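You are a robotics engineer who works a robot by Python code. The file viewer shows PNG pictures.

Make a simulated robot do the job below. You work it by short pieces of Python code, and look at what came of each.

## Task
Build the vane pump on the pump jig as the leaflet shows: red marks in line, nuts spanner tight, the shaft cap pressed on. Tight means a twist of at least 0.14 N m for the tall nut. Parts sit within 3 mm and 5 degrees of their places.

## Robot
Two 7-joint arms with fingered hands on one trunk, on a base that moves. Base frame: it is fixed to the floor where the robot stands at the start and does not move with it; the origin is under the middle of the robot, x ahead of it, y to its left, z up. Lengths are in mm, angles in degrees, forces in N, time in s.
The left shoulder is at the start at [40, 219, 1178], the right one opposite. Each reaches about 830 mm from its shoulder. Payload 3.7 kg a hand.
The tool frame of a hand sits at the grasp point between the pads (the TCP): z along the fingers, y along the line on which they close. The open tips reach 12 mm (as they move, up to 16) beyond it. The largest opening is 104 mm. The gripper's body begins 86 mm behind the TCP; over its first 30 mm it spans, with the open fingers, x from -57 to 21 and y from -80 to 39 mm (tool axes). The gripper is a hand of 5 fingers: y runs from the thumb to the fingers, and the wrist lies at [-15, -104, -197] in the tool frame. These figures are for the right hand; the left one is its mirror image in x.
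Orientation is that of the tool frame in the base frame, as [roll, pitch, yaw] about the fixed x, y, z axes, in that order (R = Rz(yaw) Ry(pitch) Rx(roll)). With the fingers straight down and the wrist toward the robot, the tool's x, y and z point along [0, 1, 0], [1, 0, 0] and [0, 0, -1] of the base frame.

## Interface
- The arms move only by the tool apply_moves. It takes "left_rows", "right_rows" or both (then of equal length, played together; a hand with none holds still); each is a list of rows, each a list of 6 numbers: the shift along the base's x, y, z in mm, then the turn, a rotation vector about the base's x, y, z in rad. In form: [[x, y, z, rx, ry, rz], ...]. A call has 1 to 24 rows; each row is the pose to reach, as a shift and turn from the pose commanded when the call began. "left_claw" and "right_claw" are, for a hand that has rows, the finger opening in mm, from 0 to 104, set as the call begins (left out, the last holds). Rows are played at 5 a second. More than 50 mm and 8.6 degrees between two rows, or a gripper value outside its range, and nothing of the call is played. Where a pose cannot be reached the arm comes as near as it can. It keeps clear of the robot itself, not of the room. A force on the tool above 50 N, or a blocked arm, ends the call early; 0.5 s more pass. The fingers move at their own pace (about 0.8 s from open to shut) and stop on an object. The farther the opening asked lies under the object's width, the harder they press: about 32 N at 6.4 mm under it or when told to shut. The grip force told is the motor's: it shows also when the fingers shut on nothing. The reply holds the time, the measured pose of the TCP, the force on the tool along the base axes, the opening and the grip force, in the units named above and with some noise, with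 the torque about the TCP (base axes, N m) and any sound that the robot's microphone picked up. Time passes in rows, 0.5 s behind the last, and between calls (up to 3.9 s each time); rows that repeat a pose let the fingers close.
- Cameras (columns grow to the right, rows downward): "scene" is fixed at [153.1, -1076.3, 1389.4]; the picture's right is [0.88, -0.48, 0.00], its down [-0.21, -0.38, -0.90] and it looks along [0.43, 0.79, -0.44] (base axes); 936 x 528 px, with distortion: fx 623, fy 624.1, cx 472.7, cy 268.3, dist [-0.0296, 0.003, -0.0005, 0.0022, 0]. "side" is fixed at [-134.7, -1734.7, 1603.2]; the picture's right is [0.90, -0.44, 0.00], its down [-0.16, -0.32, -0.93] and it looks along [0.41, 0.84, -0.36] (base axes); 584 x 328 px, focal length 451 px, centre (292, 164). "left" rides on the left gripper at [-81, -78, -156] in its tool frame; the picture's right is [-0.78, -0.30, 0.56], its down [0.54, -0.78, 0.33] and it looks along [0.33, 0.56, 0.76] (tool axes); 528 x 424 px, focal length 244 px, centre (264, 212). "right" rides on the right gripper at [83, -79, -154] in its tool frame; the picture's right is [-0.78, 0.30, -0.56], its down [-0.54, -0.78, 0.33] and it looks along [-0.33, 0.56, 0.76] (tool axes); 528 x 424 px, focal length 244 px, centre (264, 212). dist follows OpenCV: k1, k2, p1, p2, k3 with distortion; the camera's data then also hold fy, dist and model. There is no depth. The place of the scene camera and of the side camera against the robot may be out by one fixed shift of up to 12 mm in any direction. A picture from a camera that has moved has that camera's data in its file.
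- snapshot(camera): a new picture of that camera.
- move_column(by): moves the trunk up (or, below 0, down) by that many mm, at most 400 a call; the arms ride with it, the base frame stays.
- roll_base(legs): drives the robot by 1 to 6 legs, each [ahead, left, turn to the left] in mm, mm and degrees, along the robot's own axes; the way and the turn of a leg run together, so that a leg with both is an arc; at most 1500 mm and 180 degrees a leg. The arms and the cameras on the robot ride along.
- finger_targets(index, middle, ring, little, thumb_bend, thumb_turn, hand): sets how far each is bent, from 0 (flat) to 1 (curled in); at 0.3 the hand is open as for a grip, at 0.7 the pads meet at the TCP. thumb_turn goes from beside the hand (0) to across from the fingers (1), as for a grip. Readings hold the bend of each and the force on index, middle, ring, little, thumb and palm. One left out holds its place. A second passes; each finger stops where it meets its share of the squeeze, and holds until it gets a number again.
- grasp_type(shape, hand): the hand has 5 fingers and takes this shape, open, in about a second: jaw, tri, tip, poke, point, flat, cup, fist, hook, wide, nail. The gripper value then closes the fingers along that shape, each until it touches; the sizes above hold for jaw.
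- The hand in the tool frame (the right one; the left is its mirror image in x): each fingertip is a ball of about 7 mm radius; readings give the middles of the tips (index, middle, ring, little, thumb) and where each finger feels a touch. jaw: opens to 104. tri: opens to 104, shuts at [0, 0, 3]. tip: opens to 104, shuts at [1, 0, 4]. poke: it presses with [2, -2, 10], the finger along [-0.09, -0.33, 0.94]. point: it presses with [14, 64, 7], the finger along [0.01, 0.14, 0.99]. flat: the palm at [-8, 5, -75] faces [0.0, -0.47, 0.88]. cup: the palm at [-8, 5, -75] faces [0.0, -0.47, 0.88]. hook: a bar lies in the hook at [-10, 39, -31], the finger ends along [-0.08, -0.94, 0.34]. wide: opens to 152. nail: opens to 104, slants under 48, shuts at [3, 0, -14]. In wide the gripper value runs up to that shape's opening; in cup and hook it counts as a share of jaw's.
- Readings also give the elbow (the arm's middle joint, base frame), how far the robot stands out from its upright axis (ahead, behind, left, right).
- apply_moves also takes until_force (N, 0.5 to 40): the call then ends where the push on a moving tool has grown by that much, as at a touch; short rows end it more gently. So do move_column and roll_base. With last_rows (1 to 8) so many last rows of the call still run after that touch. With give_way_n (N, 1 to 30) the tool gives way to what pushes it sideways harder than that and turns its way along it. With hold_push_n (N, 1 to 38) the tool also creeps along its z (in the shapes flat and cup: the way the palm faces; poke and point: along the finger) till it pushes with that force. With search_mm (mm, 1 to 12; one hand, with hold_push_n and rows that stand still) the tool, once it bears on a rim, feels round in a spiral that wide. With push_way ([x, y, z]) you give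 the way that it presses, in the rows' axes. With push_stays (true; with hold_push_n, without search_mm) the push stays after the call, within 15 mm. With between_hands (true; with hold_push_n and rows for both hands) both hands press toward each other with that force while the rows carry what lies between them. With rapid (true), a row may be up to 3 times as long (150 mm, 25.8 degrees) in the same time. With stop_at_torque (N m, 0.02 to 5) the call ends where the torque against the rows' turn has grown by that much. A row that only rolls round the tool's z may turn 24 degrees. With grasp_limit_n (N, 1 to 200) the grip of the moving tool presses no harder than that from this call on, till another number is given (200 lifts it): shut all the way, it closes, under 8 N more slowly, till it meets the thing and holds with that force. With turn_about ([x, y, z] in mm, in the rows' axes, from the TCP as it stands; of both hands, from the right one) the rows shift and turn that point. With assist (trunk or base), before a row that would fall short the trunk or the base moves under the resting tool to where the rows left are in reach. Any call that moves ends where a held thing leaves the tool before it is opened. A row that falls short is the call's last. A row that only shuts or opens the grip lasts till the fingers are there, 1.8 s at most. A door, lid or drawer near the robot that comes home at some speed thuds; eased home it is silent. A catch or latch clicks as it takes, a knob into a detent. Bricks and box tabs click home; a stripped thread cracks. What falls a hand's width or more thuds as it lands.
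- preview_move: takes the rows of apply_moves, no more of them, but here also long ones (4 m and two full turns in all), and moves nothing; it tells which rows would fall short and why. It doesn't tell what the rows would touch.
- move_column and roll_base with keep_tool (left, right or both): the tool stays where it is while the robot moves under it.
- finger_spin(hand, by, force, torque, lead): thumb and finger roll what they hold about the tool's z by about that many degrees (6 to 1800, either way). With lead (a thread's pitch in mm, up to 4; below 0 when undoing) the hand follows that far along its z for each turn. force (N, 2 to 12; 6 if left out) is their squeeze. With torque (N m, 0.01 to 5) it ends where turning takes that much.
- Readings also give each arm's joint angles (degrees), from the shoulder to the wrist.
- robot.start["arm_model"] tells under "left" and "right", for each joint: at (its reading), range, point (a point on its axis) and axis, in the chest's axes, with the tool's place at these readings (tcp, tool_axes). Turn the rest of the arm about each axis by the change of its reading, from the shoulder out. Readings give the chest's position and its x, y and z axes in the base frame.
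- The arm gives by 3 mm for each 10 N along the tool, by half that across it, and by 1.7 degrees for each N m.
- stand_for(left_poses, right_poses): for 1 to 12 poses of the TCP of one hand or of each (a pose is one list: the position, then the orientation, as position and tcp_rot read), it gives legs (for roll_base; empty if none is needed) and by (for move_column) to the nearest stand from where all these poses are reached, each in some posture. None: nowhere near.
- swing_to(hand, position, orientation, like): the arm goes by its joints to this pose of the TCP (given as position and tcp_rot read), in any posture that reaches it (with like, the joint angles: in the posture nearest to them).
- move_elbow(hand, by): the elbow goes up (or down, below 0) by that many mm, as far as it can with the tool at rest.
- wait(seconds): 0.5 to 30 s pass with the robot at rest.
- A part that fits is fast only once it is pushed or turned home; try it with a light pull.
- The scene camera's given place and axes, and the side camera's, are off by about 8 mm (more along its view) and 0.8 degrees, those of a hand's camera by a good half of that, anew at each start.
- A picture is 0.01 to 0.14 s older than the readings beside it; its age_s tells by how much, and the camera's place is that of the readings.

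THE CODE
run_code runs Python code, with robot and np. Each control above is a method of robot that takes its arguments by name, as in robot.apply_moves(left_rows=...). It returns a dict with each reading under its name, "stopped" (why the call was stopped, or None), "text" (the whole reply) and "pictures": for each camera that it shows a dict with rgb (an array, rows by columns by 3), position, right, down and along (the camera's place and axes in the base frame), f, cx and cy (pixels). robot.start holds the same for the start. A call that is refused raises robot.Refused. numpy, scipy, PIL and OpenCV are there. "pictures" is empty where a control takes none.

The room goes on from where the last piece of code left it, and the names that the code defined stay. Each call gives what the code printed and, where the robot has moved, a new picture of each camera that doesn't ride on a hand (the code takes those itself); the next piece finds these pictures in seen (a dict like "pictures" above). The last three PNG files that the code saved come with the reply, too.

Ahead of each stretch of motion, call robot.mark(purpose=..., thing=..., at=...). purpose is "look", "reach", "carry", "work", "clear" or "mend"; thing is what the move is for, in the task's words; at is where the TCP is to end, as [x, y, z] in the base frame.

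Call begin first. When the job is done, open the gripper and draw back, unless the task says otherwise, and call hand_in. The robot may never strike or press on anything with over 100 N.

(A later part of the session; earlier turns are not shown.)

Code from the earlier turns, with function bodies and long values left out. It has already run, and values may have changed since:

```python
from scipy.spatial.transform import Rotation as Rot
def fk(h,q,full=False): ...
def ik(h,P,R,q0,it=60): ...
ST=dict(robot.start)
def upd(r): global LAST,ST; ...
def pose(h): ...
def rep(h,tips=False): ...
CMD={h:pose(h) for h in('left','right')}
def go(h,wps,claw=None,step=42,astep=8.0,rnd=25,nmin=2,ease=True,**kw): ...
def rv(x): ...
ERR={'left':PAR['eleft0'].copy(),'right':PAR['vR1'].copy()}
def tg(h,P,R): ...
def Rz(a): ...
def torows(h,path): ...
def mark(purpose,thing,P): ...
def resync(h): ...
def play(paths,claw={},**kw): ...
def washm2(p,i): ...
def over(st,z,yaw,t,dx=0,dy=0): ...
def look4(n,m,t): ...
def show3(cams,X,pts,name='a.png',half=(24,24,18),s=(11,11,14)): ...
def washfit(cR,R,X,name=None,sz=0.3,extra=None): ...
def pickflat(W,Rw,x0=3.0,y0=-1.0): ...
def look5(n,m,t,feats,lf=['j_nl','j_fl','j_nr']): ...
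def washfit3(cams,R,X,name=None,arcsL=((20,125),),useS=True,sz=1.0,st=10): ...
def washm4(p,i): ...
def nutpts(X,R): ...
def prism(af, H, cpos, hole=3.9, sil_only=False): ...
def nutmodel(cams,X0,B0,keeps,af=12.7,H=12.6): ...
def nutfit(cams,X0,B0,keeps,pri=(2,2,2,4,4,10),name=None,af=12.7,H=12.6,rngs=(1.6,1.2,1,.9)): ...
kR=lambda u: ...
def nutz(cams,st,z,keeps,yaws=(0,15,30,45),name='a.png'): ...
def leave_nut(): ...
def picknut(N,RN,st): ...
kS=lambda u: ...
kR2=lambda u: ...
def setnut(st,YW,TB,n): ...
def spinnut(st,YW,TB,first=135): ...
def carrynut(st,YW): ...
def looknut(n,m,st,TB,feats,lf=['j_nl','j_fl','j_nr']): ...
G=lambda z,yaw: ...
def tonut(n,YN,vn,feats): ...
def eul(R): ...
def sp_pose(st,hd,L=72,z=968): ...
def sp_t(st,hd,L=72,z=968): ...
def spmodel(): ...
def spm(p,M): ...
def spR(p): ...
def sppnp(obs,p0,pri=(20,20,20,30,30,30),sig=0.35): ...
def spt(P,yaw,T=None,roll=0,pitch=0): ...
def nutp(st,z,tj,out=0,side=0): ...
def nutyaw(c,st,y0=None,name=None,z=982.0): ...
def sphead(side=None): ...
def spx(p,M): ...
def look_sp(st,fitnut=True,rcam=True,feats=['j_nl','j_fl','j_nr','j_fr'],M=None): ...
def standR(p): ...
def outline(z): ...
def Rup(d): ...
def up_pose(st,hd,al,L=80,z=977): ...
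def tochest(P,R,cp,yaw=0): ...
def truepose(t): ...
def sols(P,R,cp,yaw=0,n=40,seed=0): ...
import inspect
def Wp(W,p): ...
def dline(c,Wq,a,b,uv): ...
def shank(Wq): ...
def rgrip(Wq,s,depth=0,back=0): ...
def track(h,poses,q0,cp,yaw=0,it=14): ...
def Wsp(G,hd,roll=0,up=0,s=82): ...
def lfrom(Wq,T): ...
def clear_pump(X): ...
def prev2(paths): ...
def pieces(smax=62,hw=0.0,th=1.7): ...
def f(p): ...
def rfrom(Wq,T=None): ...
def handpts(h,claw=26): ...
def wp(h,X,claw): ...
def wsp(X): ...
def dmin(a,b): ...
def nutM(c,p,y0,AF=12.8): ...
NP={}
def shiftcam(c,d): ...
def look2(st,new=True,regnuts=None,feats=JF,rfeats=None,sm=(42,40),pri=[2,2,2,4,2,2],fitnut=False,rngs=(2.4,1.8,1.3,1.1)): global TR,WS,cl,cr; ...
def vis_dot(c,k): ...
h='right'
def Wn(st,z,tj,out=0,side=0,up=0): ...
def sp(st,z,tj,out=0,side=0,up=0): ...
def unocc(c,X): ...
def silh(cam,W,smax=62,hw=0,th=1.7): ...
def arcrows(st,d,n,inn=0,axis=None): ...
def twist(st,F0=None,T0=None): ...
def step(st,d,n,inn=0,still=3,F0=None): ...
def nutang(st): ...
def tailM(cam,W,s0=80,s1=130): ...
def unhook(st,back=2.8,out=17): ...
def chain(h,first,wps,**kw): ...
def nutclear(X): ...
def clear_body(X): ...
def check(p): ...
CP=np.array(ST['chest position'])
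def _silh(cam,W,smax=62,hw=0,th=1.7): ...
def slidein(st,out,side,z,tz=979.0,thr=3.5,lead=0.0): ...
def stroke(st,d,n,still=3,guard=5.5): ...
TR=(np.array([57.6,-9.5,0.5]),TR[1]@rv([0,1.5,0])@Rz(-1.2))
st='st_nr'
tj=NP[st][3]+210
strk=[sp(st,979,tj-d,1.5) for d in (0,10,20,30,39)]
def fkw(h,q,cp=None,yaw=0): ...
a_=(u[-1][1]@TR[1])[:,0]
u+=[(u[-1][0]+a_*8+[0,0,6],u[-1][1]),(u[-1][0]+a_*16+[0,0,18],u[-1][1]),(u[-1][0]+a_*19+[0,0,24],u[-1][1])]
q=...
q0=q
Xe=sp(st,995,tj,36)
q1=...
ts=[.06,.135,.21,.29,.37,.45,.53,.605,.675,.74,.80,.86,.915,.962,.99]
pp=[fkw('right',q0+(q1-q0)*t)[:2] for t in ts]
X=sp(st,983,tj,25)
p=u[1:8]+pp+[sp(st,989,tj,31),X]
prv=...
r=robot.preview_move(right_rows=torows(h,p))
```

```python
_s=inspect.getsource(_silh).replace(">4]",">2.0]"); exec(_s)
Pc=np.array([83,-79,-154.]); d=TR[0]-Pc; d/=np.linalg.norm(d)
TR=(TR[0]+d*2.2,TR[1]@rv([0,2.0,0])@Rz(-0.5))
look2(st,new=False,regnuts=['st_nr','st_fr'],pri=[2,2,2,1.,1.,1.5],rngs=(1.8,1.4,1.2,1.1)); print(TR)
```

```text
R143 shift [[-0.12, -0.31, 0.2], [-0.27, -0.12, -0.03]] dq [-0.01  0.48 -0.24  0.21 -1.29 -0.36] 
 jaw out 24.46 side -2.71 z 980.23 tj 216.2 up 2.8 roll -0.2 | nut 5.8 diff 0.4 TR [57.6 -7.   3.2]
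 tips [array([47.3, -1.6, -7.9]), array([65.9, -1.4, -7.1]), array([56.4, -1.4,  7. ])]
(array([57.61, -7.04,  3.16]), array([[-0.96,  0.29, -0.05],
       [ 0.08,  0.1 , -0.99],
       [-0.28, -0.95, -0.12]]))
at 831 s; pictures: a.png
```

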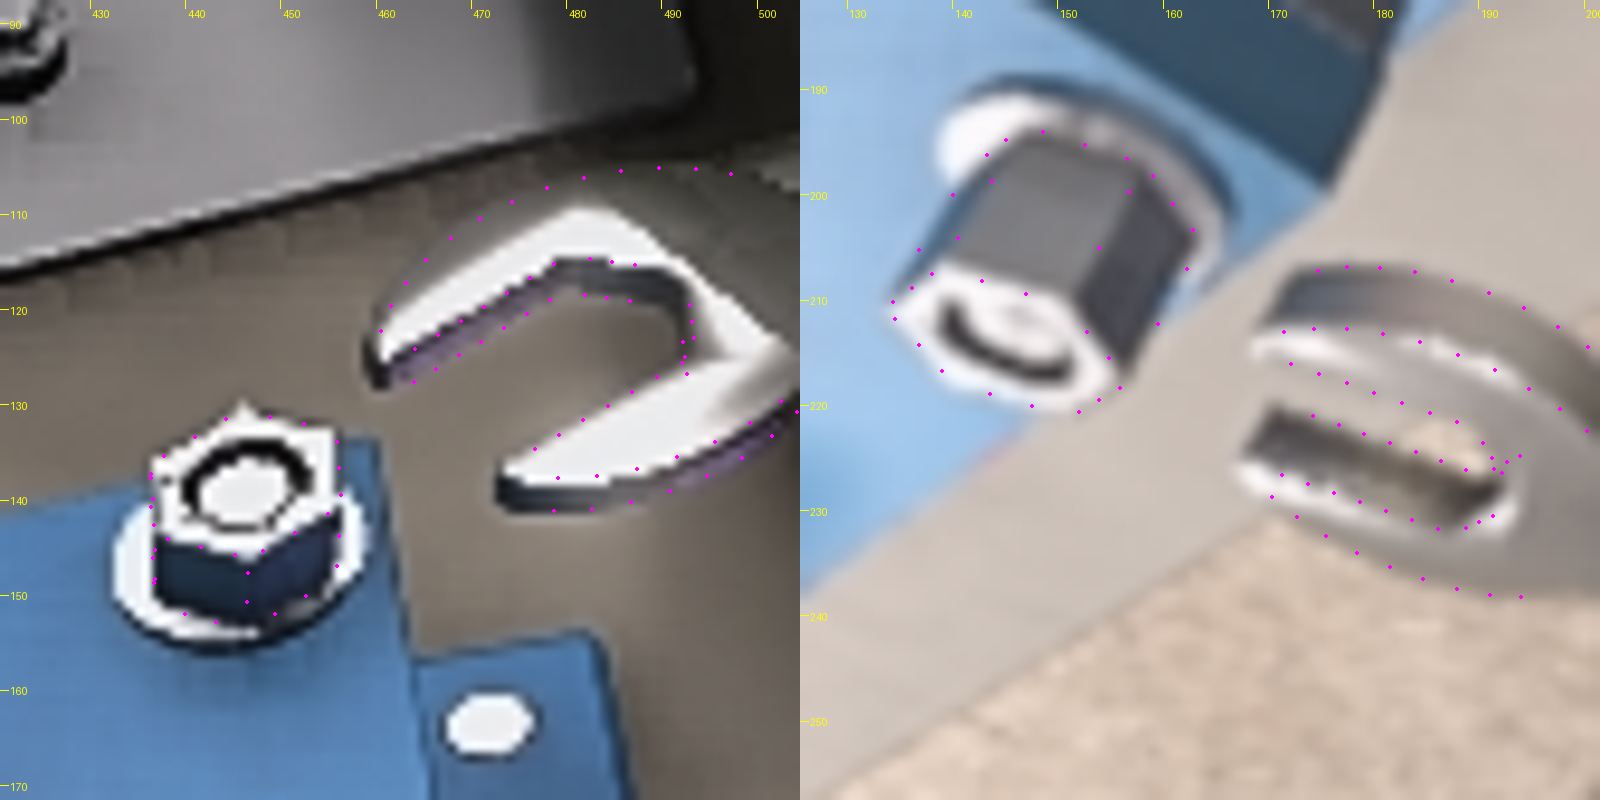

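```python
tj=215.3
X=sp(st,979,tj,15,0)
go(h,[sp(st,979.2,tj,18.5,-0.2),X],step=4,rnd=2); rep(h)
look2(st,regnuts=['st_fr'],pri=[1,1,1,.6,.8,1],rngs=(1.6,1.3,1.1,1.0))
```

```text
right t 833.4 P [ 476.6 -433.6  973.9] yaw -92.3 z [-0.32  0.94 -0.13] F [0.0, 0.5, -0.7] T [-0.02, 0.03, 0.04] w 0.0 ff [5.4, 6.7, 0.0, 0.0, 11.4, 0.0] q [97.2, 53.7, -123.7, 104.1, -38.7, 50.7, -89.1] stop None
R144 shift [[-0.08, -0.17, 0.11], [-0.24, -0.14, -0.08]] dq [ 0.    0.58 -0.58 -0.56 -0.29  0.93] 
 jaw out 14.26 side -0.48 z 978.00 tj 216.2 up 0.0 roll -0.6 | nut 5.8 diff 0.4 TR [57.8 -6.5  3.8]
 tips [array([47.5, -1.7, -7.6]), array([66.1, -1.8, -6.8]), array([56.6, -1.9,  7.3])]
at 833 s; pictures: scene, side, a.png
```

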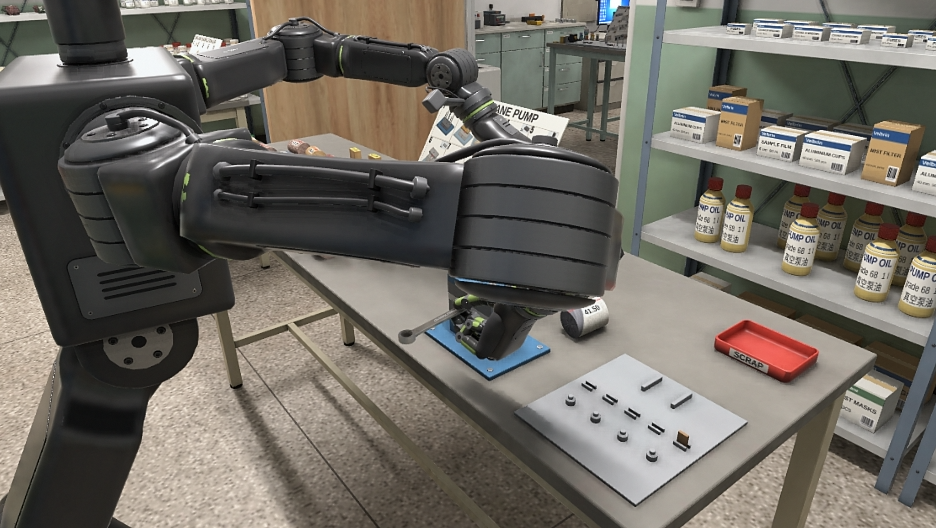

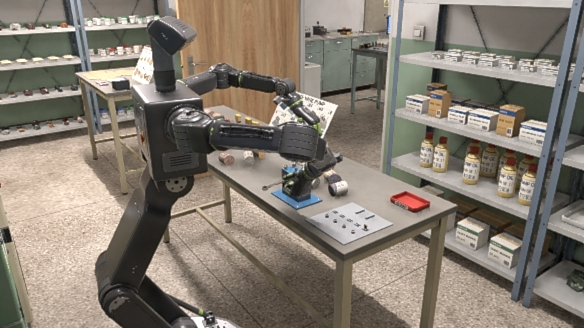

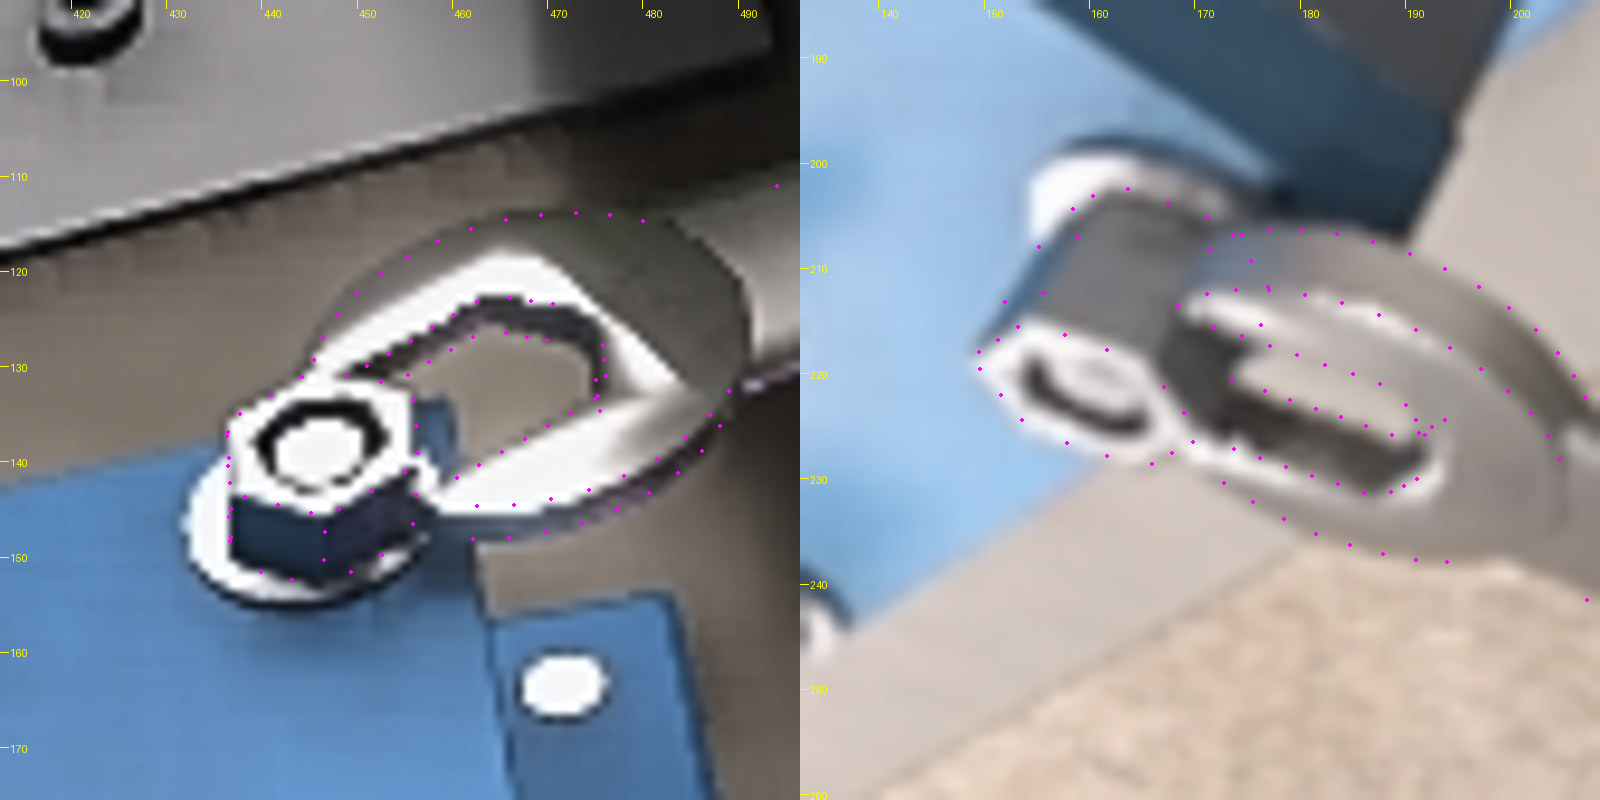

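```python
ok=slidein(st,14.26,-0.42,978.0,978.8)
look2(st,regnuts=['st_fr'],pri=[1,1,1,.6,.8,1],rngs=(1.6,1.3,1.1,1.0))
prev2({h:arcrows(st,40,10)})
```

```text
right t 835.3 P [ 487.  -426.1  975.3] yaw -92.3 z [-0.32  0.94 -0.13] F [0.5, -0.2, -0.5] T [0.01, 0.03, -0.01] w 0.0 ff [5.6, 6.7, 0.2, 0.0, 11.3, 0.0] q [96.6, 51.7, -122.6, 101.9, -37.9, 51.2, -88.9] stop None
R145 shift [[-0.07, -0.17, 0.11], [-0.14, -0.08, -0.02]] dq [-0.04  0.03 -0.16 -0.68 -0.03 -0.34] 
 jaw out 1.28 side -0.32 z 979.09 tj 215.8 up -0.1 roll -1.2 | nut 5.8 diff 0.1 TR [57.8 -6.4  3.8]
 tips [array([47.4, -1.3, -7.4]), array([66. , -1.3, -6.7]), array([56.6, -1.6,  7.4])]
every row is in reach
right fingertips at the last pose, as now bent (base frame): [[495.0, -386.0, 970.0], [479.0, -380.0, 970.0], [439.0, -437.0, 990.0], [426.0, -437.0, 993.0], [487.0, -383.0, 985.0]]
at 835 s; pictures: scene, side, a.png
```

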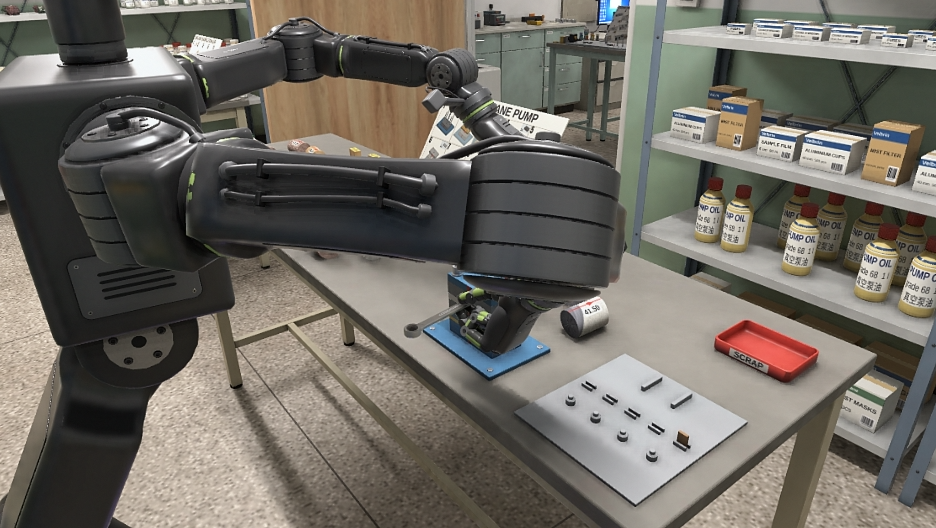

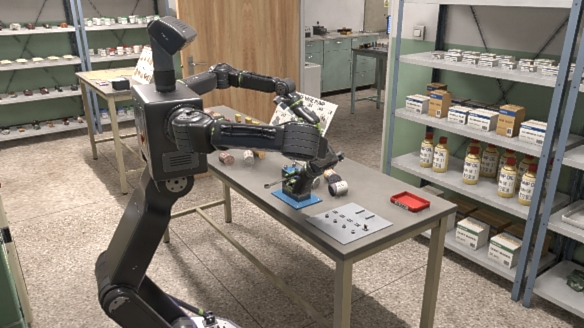

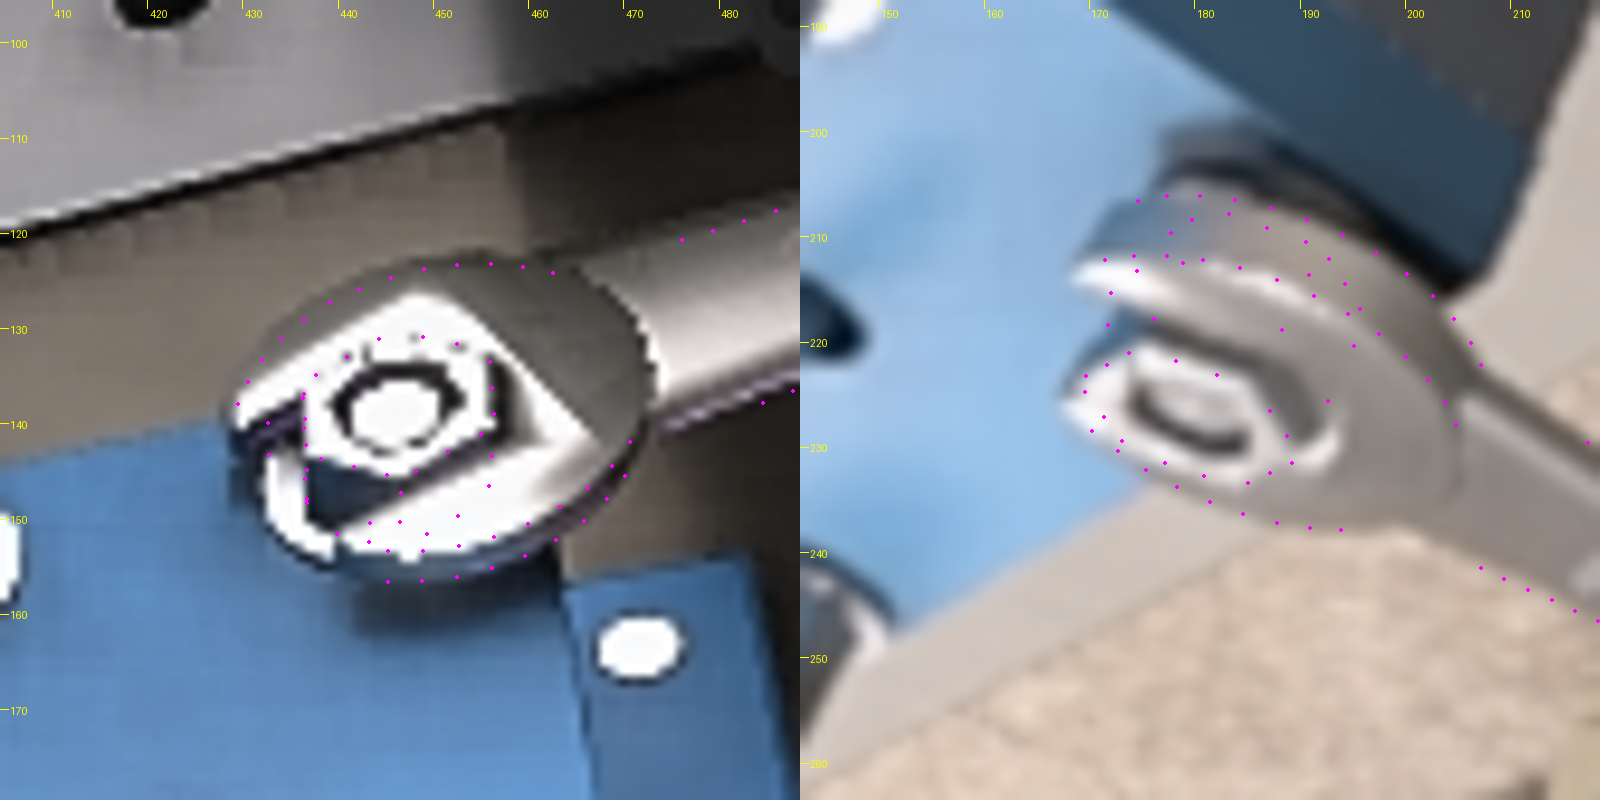

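```python
mark('work','nut',arcrows(st,33,1)[-1])
a=stroke(st,33,8); rep(h,True); print(ST['right_touch'],ST['right_elbow'])
look2(st,regnuts=['st_fr'],pri=[1,1,1,.6,.8,1],rngs=(1.8,1.3,1.1,1.0))
```

```text
t 837.6 meanF [-0.91 -4.55 -0.96] F [-1.6, -4.0, -0.3] T [-0.02 -0.03  0.01] rxF 0.276 total 0.286 ff [5.7, 6.5, 0.1, 0.0, 11.6, 0.1] None None
right t 837.6 P [ 483.8 -394.2  975.9] yaw -126.0 z [ 0.24  0.96 -0.13] F [-1.6, -4.0, -0.3] T [-0.02, -0.03, 0.01] w 0.0 ff [5.7, 6.5, 0.1, 0.0, 11.6, 0.1] q [103.0, 54.4, -134.8, 125.8, -88.9, 13.2, -15.4] stop None
  tips [[8.4, 4.6, 5.2], [-8.5, 6.0, 4.3], [-24.8, -3.9, -66.7], [-36.2, -6.2, -71.4], [0.0, -7.9, 2.1]] bend [0.69, 0.7, 1.0, 1.0, 0.68, 1.0]
[[8.9, 1.0, 4.3], [-8.7, 1.8, 3.1], None, None, [0.9, -3.1, 3.0]] [333.8, -795.9, 1267.0]
R146 shift [[0.06, -0.21, 0.14], [0.05, -0.06, -0.1]] dq [ 0.54  0.72  1.13 -0.91  0.62  3.11] 
 jaw out 1.16 side 0.83 z 979.93 tj 185.8 up -0.8 roll -1.6 | nut 5.8 diff -29.9 TR [58.1 -7.6  4.5]
 tips [array([48.7, -4.1, -7.1]), array([65.7, -4.7, -7.4]), array([56.5, -3.8,  6.2])]
at 838 s; pictures: scene, side, a.png
```

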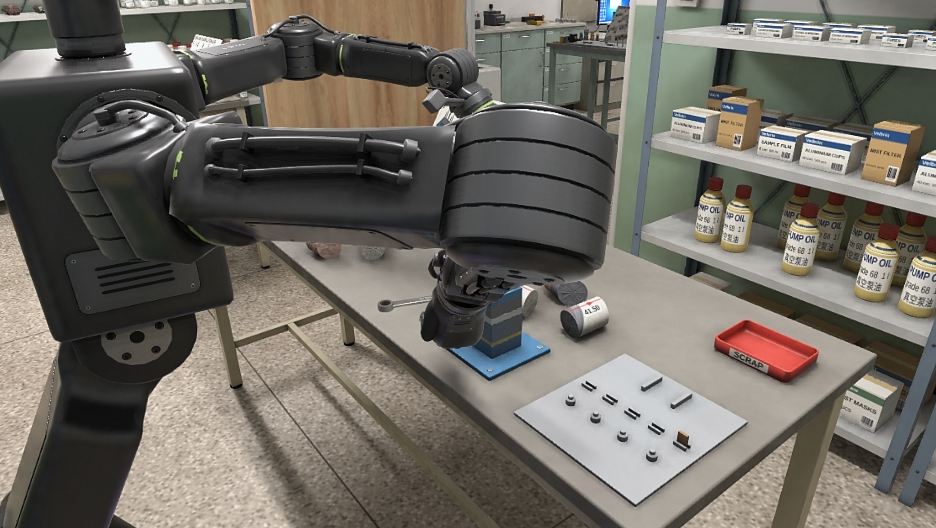

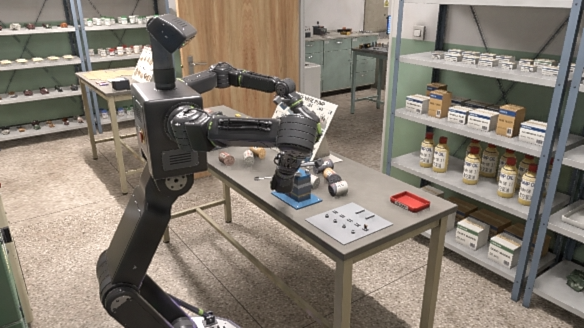

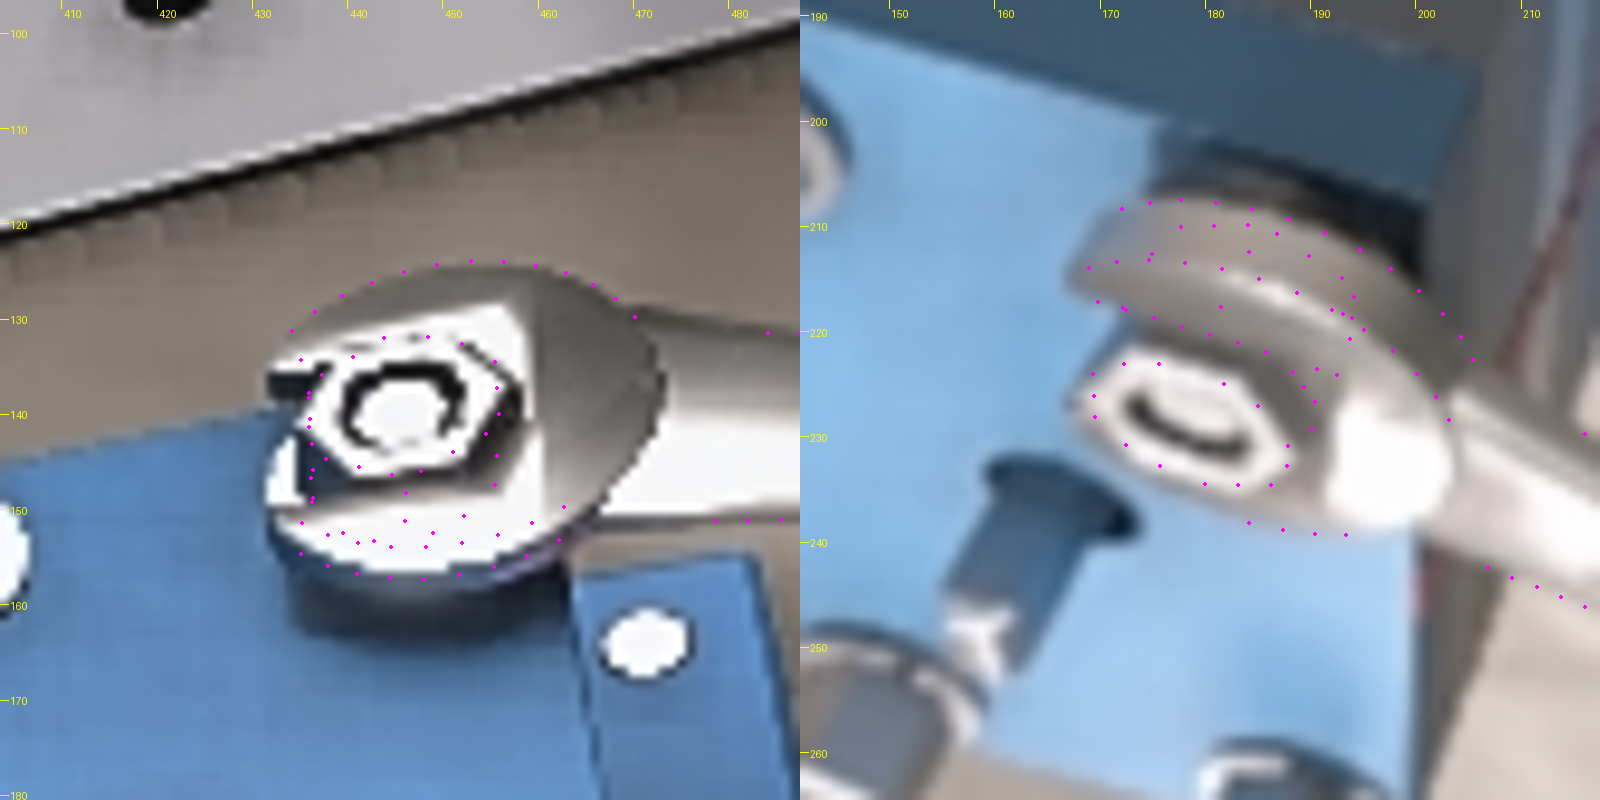

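```python
NP['st_nr'][3]=36.5
TR=(np.array([57.9,-7.2,3.6]),TR[1]@Rz(-2.0))
st='st_fr'; tj=NP[st][3]+270; print(tj)
qL=np.array(ST['left_joint angles']); qR0=np.array([82,8,-107,40,-63,110,-150.])
for bx,by,hd in [(99,-328,0),(170,-328,0),(175,-370,0),(185,-420,0),(190,-460,0),(170,-328,10),(175,-370,10),(140,-380,15),(130,-328,20),(99,-328,20),(99,-328,30)]:
    cp=np.array([bx,by,1236.])+Rz(hd)@[4,0,0]; s='%d %d %d: '%(bx,by,hd)
    q=qR0
    for d,o in((0,25),(0,0),(35,0)):
        X=sp(st,979,tj-d,o); q,e,m=ik('right',*tochest(X[0],X[1],cp,hd),q,it=30); s+='%s e%.0f m%.0f '%(np.round(q).astype(int),e,m)
    q,e,m=ik('left',*tochest(*CMD['left'],cp,hd),qL,it=30); print(s,'L q4 %.0f e%.0f m%.0f'%(q[3],e,m))
for up in(20,26):
    print(up); check([sp(st,980.5,tj-60-d,o,0,up) for d,o in((0,18),(0,1),(10,1),(20,1),(30,1))])
```

```text
290.9237189256294
99 -328 0: [  81   -3 -107    6  -69  115 -170] e23 m0 [  81   -5 -105    6  -70  115 -168] e18 m0 [  53  -23 -114    2  -84  115 -172] e295 m0  L q4 89 e0 m55
170 -328 0: [  84   15 -107   47  -63  110 -148] e0 m5 [  84   14 -106   50  -61  109 -144] e0 m6 [  80   38  -97   79  -55   90 -109] e0 m25  L q4 107 e0 m37
175 -370 0: [  84   11 -106   46  -61  110 -144] e0 m5 [  84    9 -105   48  -60  108 -141] e0 m7 [  80   34  -97   80  -55   87 -104] e0 m28  L q4 110 e0 m34
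185 -420 0: [  83    5 -105   45  -60  109 -140] e0 m6 [  83    3 -104   46  -59  108 -137] e0 m7 [ 79  29 -96  81 -55  84 -99] e0 m31  L q4 112 e0 m32
190 -460 0: [  82   -1 -104   40  -60  109 -138] e0 m6 [  82   -3 -103   40  -59  108 -135] e0 m7 [ 79  23 -95  80 -56  82 -95] e0 m33  L q4 113 e0 m31
170 -328 10: [  85   34 -106   64  -62  106 -141] e0 m9 [  85   32 -105   66  -61  105 -137] e0 m10 [  78   54  -95   90  -56   87 -106] e0 m28  L q4 97 e0 m47
175 -370 10: [  85   29 -105   64  -60  105 -136] e0 m10 [  85   27 -105   65  -59  104 -133] e0 m11 [  78   50  -95   91  -56   83 -101] e0 m32  L q4 100 e0 m44
140 -380 15: [  84   31 -105   56  -60  107 -140] e0 m8 [  84   29 -104   58  -59  106 -137] e0 m9 [  78   52  -94   86  -55   85 -103] e0 m30  L q4 85 e0 m46
130 -328 20: [  84   45 -105   62  -63  107 -143] e0 m8 [  84   44 -104   65  -62  106 -139] e0 m9 [  76   65  -93   88  -55   88 -109] e0 m27  L q4 74 e0 m30
99 -328 20: [  84   38 -105   48  -64  111 -150] e0 m4 [  84   38 -104   52  -62  109 -146] e0 m6 [  77   61  -94   79  -54   91 -112] e0 m24  L q4 63 e0 m25
99 -328 30: [  83   57 -103   63  -64  108 -145] e0 m7 [  82   56 -102   66  -63  107 -141] e0 m8 [  72   77  -90   87  -53   88 -113] e0 m27  L q4 45 e0 m8
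20
[ 528. -441. 1003.] nuts [77.8 76.2  7.2  4.4 36.3] hand-body 27 hand-nuts 26 L-R 144
[ 538. -429.  997.] nuts [71.4 64.5  6.7  0.  28.4] hand-body 14 hand-nuts 10 L-R 133
[ 533. -421.  997.] nuts [70.6 63.8  5.2  0.  27.6] hand-body 12 hand-nuts 4 L-R 151
[ 529. -411.  997.] nuts [69.8 63.1  5.3  0.  26.9] hand-body 12 hand-nuts 1 L-R 157
[ 527. -402.  997.] nuts [67.  62.4  6.4  0.  26.1] hand-body 9 hand-nuts 0 L-R 153
26
[ 529. -439. 1011.] nuts [77.8 76.2  8.6  4.2 36.3] hand-body 31 hand-nuts 27 L-R 137
[ 539. -428. 1003.] nuts [71.6 65.   9.1  0.  28.7] hand-body 19 hand-nuts 11 L-R 127
[ 534. -419. 1003.] nuts [70.7 64.2  8.1  0.  27.8] hand-body 17 hand-nuts 6 L-R 145
[ 531. -410. 1003.] nuts [69.9 63.4  8.2  0.  26.9] hand-body 17 hand-nuts 4 L-R 152
[ 529. -401. 1003.] nuts [67.3 62.5  9.3  0.  26.1] hand-body 14 hand-nuts 4 L-R 149
at 838 s; pictures: none, as the robot has not moved
```

```python
B0=np.array(ST['robot x, y, heading']); leg=[75,0,8]
def after(B,leg):
    a=np.radians(leg[2]); 
    if abs(a)<1e-6: d=np.array([leg[0],leg[1],0.])
    else: d=np.array([leg[0]*np.sin(a)/a-leg[1]*(1-np.cos(a))/a,leg[0]*(1-np.cos(a))/a+leg[1]*np.sin(a)/a,0])
    return np.array([*(B[:2]+(Rz(B[2])@d)[:2]),B[2]+leg[2]])
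def ride(X,Ba,Bb):
    Q=Rz(Bb[2]-Ba[2]); return (Q@(X[0]-[*Ba[:2],0])+[*Bb[:2],0],Q@X[1])
B1=after(B0,leg); print(B1)
Xf=sp(st,984,tj,34); Xi=ride(Xf,B1,B0); print(Xi[0],Xi[0]+Xi[1]@TR[0])
u=unhook('st_nr',3.4,16)[1:]; a_=(u[-1][1]@TR[1])[:,0]
Wi=(Xi[0]+ERR[h][:3]+Xi[1]@TR[0])
p=chain(h,u,[tg(h,*rfrom((np.array([514,-411,982.]),Rz(196)))),tg(h,*rfrom((np.array([503,-440,984.]),Rz(236)))),Xi],step=22,astep=7.8,rnd=8)
check(p); print(len(p)); prev2({h:p})
check([ride(Xi,B0,after(B0,[leg[0]*t,0,leg[2]*t])) for t in(.25,.5,.75,1)])
q=np.array(ST['right_joint angles'])
for X_ in p: q,e,m=ik('right',*tochest(X_[0],X_[1],CP),q,it=12)
print(q,e)
```

```text
[ 173.57 -322.9     7.9 ]
[ 501.3  -548.02  981.06] [ 503.31 -489.69  984.4 ]
[ 487. -396.  976.] nuts [62.8 72.5  0.  24.3 29.5] hand-body 30 hand-nuts 36 L-R 188
[ 485. -396.  976.] nuts [62.9 73.3  0.  26.2 30.3] hand-body 32 hand-nuts 38 L-R 190
[ 481. -397.  976.] nuts [63.  75.   0.  30.2 32.3] hand-body 36 hand-nuts 42 L-R 193
[ 475. -397.  976.] nuts [63.5 77.6  0.  35.6 35.2] hand-body 42 hand-nuts 47 L-R 198
[ 471. -398.  975.] nuts [64.2 79.9  3.2 40.1 38. ] hand-body 46 hand-nuts 51 L-R 202
[ 466. -404.  977.] nuts [66.5 83.7  8.  45.5 42.1] hand-body 52 hand-nuts 57 L-R 209
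[ 460. -415.  979.] nuts [71.3 89.8 14.6 51.3 48.9] hand-body 60 hand-nuts 63 L-R 219
[ 461. -428.  980.] nuts [76.3 94.5 16.7 52.2 53.4] hand-body 62 hand-nuts 65 L-R 224
[ 462. -440.  980.] nuts [ 81.6 100.   20.4  54.3  59. ] hand-body 64 hand-nuts 69 L-R 223
[ 462. -452.  980.] nuts [ 87.5 106.5  25.3  57.7  65.5] hand-body 68 hand-nuts 74 L-R 214
[ 463. -465.  981.] nuts [ 94.3 114.   30.6  62.4  73.2] hand-body 74 hand-nuts 81 L-R 205
[ 465. -477.  981.] nuts [101.9 122.2  36.2  67.7  81.4] hand-body 80 hand-nuts 88 L-R 195
[ 470. -489.  981.] nuts [108.7 128.8  39.9  70.3  86.6] hand-body 84 hand-nuts 92 L-R 183
[ 476. -500.  981.] nuts [116.5 134.4  44.7  74.   91.6] hand-body 89 hand-nuts 98 L-R 171
[ 482. -512.  981.] nuts [125.4 140.6  50.8  79.   97.8] hand-body 95 hand-nuts 103 L-R 160
[ 488. -523.  981.] nuts [133.4 148.   58.1  85.4 105.2] hand-body 102 hand-nuts 109 L-R 150
[ 494. -535.  981.] nuts [141.8 156.6  66.6  93.  113.7] hand-body 109 hand-nuts 116 L-R 140
[ 499. -544.  981.] nuts [149.5 164.4  74.3 100.  121.5] hand-body 115 hand-nuts 117 L-R 133
[ 501. -548.  981.] nuts [153.1 168.   77.9 103.3 125.1] hand-body 118 hand-nuts 114 L-R 130
19
every row is in reach
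right fingertips at the last pose, as now bent (base frame): [[495.0, -540.0, 974.0], [494.0, -558.0, 975.0], [559.0, -578.0, 1001.0], [562.0, -590.0, 1005.0], [494.0, -547.0, 988.0]]
[ 527. -534.  981.] nuts [136.9 147.1  56.7  77.1 104.1] hand-body 103 hand-nuts 108 L-R 109
[ 553. -518.  981.] nuts [123.7 127.9  41.8  51.9  86. ] hand-body 89 hand-nuts 94 L-R 90
[ 578. -502.  981.] nuts [114.6 111.5  33.3  30.   73. ] hand-body 77 hand-nuts 82 L-R 76
[ 603. -485.  981.] nuts [106.7  99.   36.3  19.3  64.3] hand-body 64 hand-nuts 68 L-R 68
[  83.84   32.84 -102.26   62.64  -64.5   108.86 -141.51] 2.440218281573709e-13
at 838 s; pictures: scene, side
```

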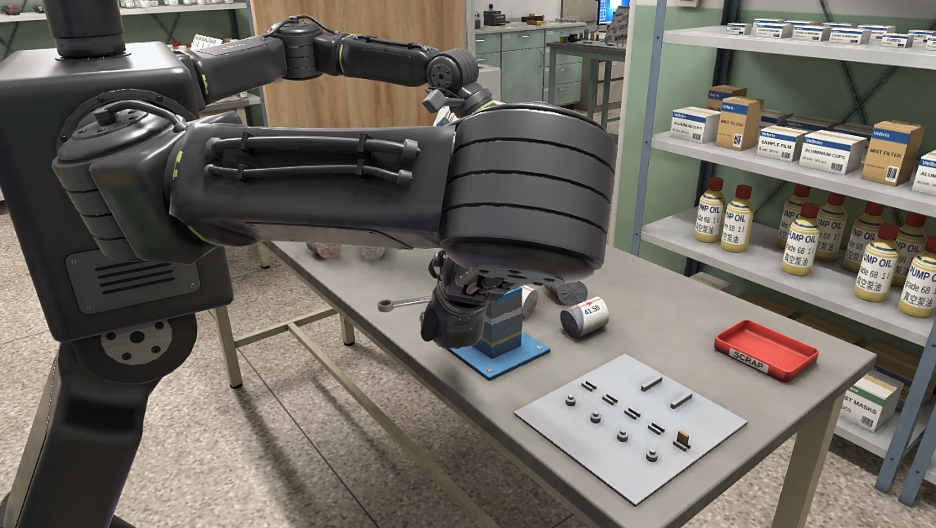

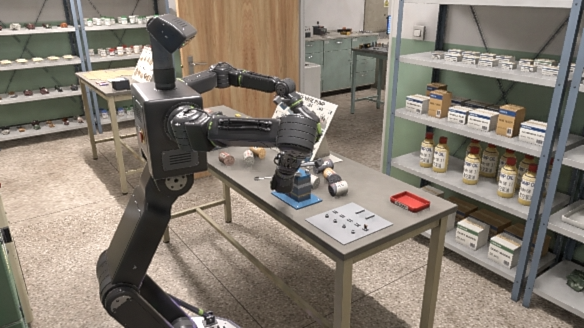

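```python
Xf=sp(st,988,tj,33); Xi=ride(Xf,B1,B0)
p=chain(h,u,[tg(h,*rfrom((np.array([514,-411,982.]),Rz(196)))),tg(h,*rfrom((np.array([503,-440,985.]),Rz(236)))),Xi],step=22,astep=7.8,rnd=8)
mark('carry','spanner',Xf)
play({h:p}); rep(h,True)
if LAST.get('stopped') is None and np.linalg.norm(pose(h)[0]-Xi[0])<8:
    upd(robot.roll_base(legs=[leg],keep_tool='left')); resync('left'); resync('right'); rep('right'); rep('left'); print(ST['robot x, y, heading'],ST['chest position'],ST['right_elbow'])
    CP=np.array(ST['chest position'])
    look2(st,regnuts=['st_fr','st_nr'],pri=[2,2,2,1.,1.,1.5],rngs=(2.4,1.8,1.3,1.1),fitnut=True)
```

```text
right t 842.6 P [ 497.2 -547.2  985. ] yaw -27.5 z [-0.98  0.08 -0.2 ] F [-0.4, -0.1, -0.9] T [0.0, -0.02, 0.05] w 0.0 ff [5.6, 5.6, 0.0, 0.1, 10.2, 0.0] q [90.2, 31.5, -112.6, 65.4, -58.6, 105.0, -141.3] stop None
  tips [[8.8, 5.6, 4.5], [-8.5, 6.0, 4.3], [-24.8, -3.9, -66.7], [-36.2, -6.2, -71.4], [-1.1, -7.8, 2.2]] bend [0.7, 0.7, 1.0, 1.0, 0.69, 1.0]
right t 844.7 P [ 600.2 -483.6  984.6] yaw -19.8 z [-0.98 -0.06 -0.2 ] F [0.5, -0.4, -1.5] T [-0.02, 0.02, 0.02] w 0.0 ff [6.2, 5.8, 0.0, 0.0, 11.1, 0.1] q [90.2, 31.6, -112.6, 65.7, -58.6, 104.9, -141.1] stop None
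left t 844.7 P [ 650.3 -274.1 1045.7] yaw -52.2 z [-0. -0. -1.] F [0.9, 0.2, 0.0] T [0.02, 0.03, 0.0] w 24.5 ff [0.0, 0.0, 0.0, 0.0, 0.1, 0.1] q [98.1, 28.5, -98.8, 101.6, 86.2, -47.6, 16.3] stop None
[173.6, -324.2, 8.0] [180.5, -322.1, 1235.6] [543.5, -642.4, 1228.4]
nut yaw [21.1]
R147 shift [[-0.04, -0.17, 0.1], [-0.1, -0.33, 0.16]] dq [-0.69 -0.73  0.64 -0.64  1.71 -0.7 ] 
 jaw out 31.79 side 0.81 z 986.73 tj 290.5 up 0.6 roll 1.5 | nut 20.9 diff -0.5 TR [57.1 -7.9  4.2]
 tips [array([47.9, -1. , -6.9]), array([65.1, -1.6, -5.8]), array([55.9, -1.2,  7.8])]
at 845 s; pictures: scene, side, a.png
```

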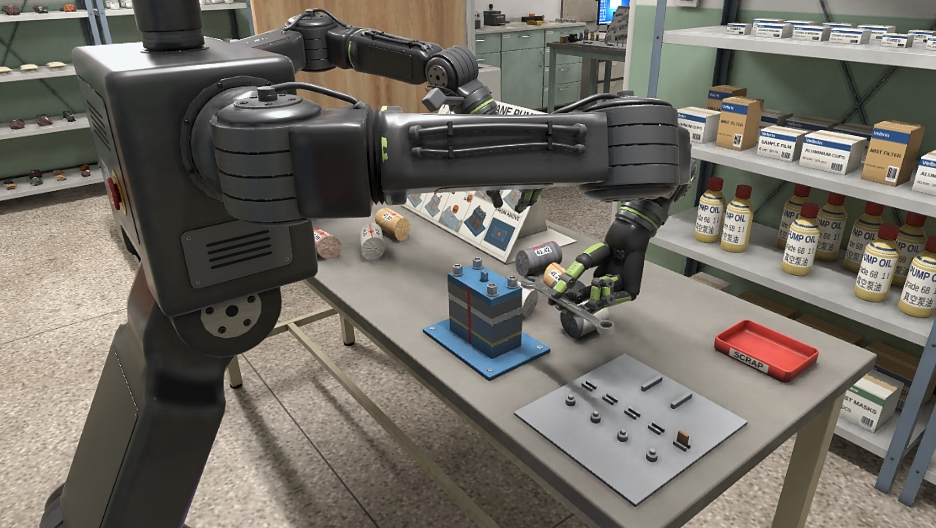

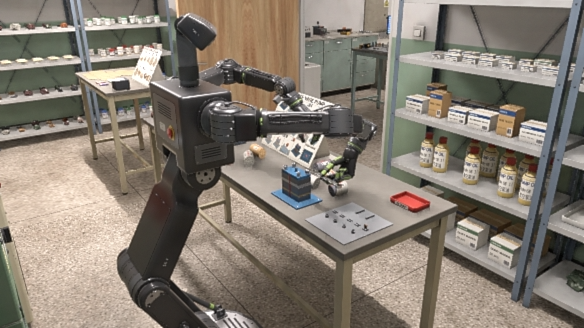

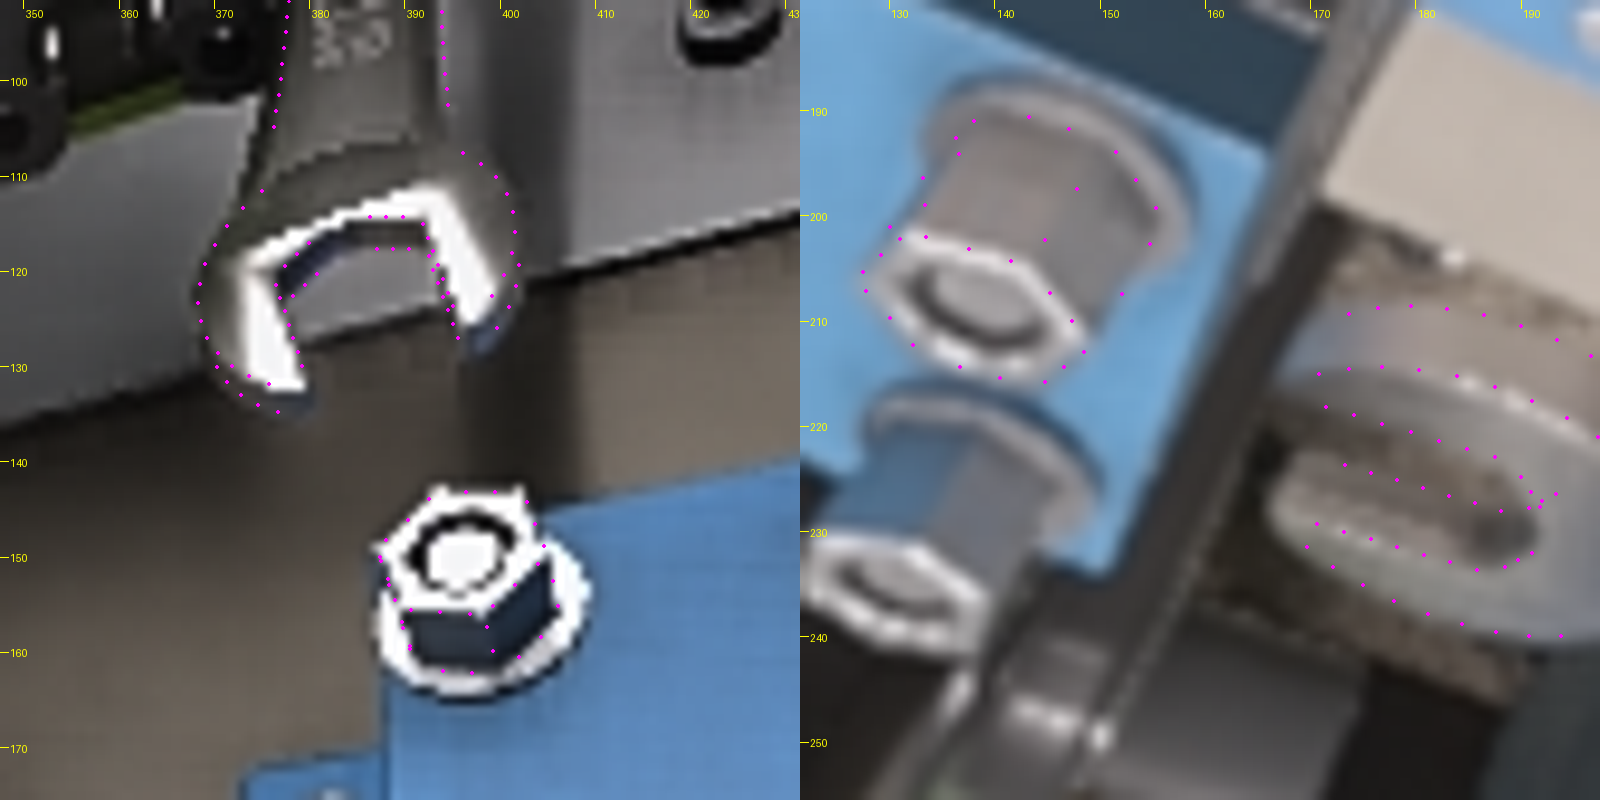

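```python
tj=291.0
X=sp(st,979,tj,15,0); mark('reach','nut',X)
go(h,[sp(st,979.5,tj,20,0),X],step=6,rnd=3); rep(h)
look2(st,regnuts=['st_nr'],pri=[1,1,1,.6,.8,1],rngs=(1.6,1.3,1.1,1.0))
```

```text
right t 846.1 P [ 592.2 -468.3  979.7] yaw -21.0 z [-0.98 -0.06 -0.18] F [0.6, 0.2, -0.6] T [-0.01, -0.01, -0.02] w 0.0 ff [6.0, 5.8, 0.1, 0.0, 11.0, 0.1] q [88.8, 29.5, -112.1, 65.1, -57.8, 104.9, -140.1] stop None
R148 shift [[-0.23, -0.27, 0.12], [0.0, -0.56, 0.1]] dq [ 0.23  0.17  0.25 -0.43  0.4  -0.64] 
 jaw out 15.16 side -0.68 z 981.36 tj 290.2 up -0.4 roll 0.1 | nut 20.9 diff -0.7 TR [57.3 -8.1  3.9]
 tips [array([48.1, -0.6, -6.8]), array([65.3, -1.1, -5.6]), array([56. , -0.9,  7.9])]
at 846 s; pictures: scene, side, a.png
```

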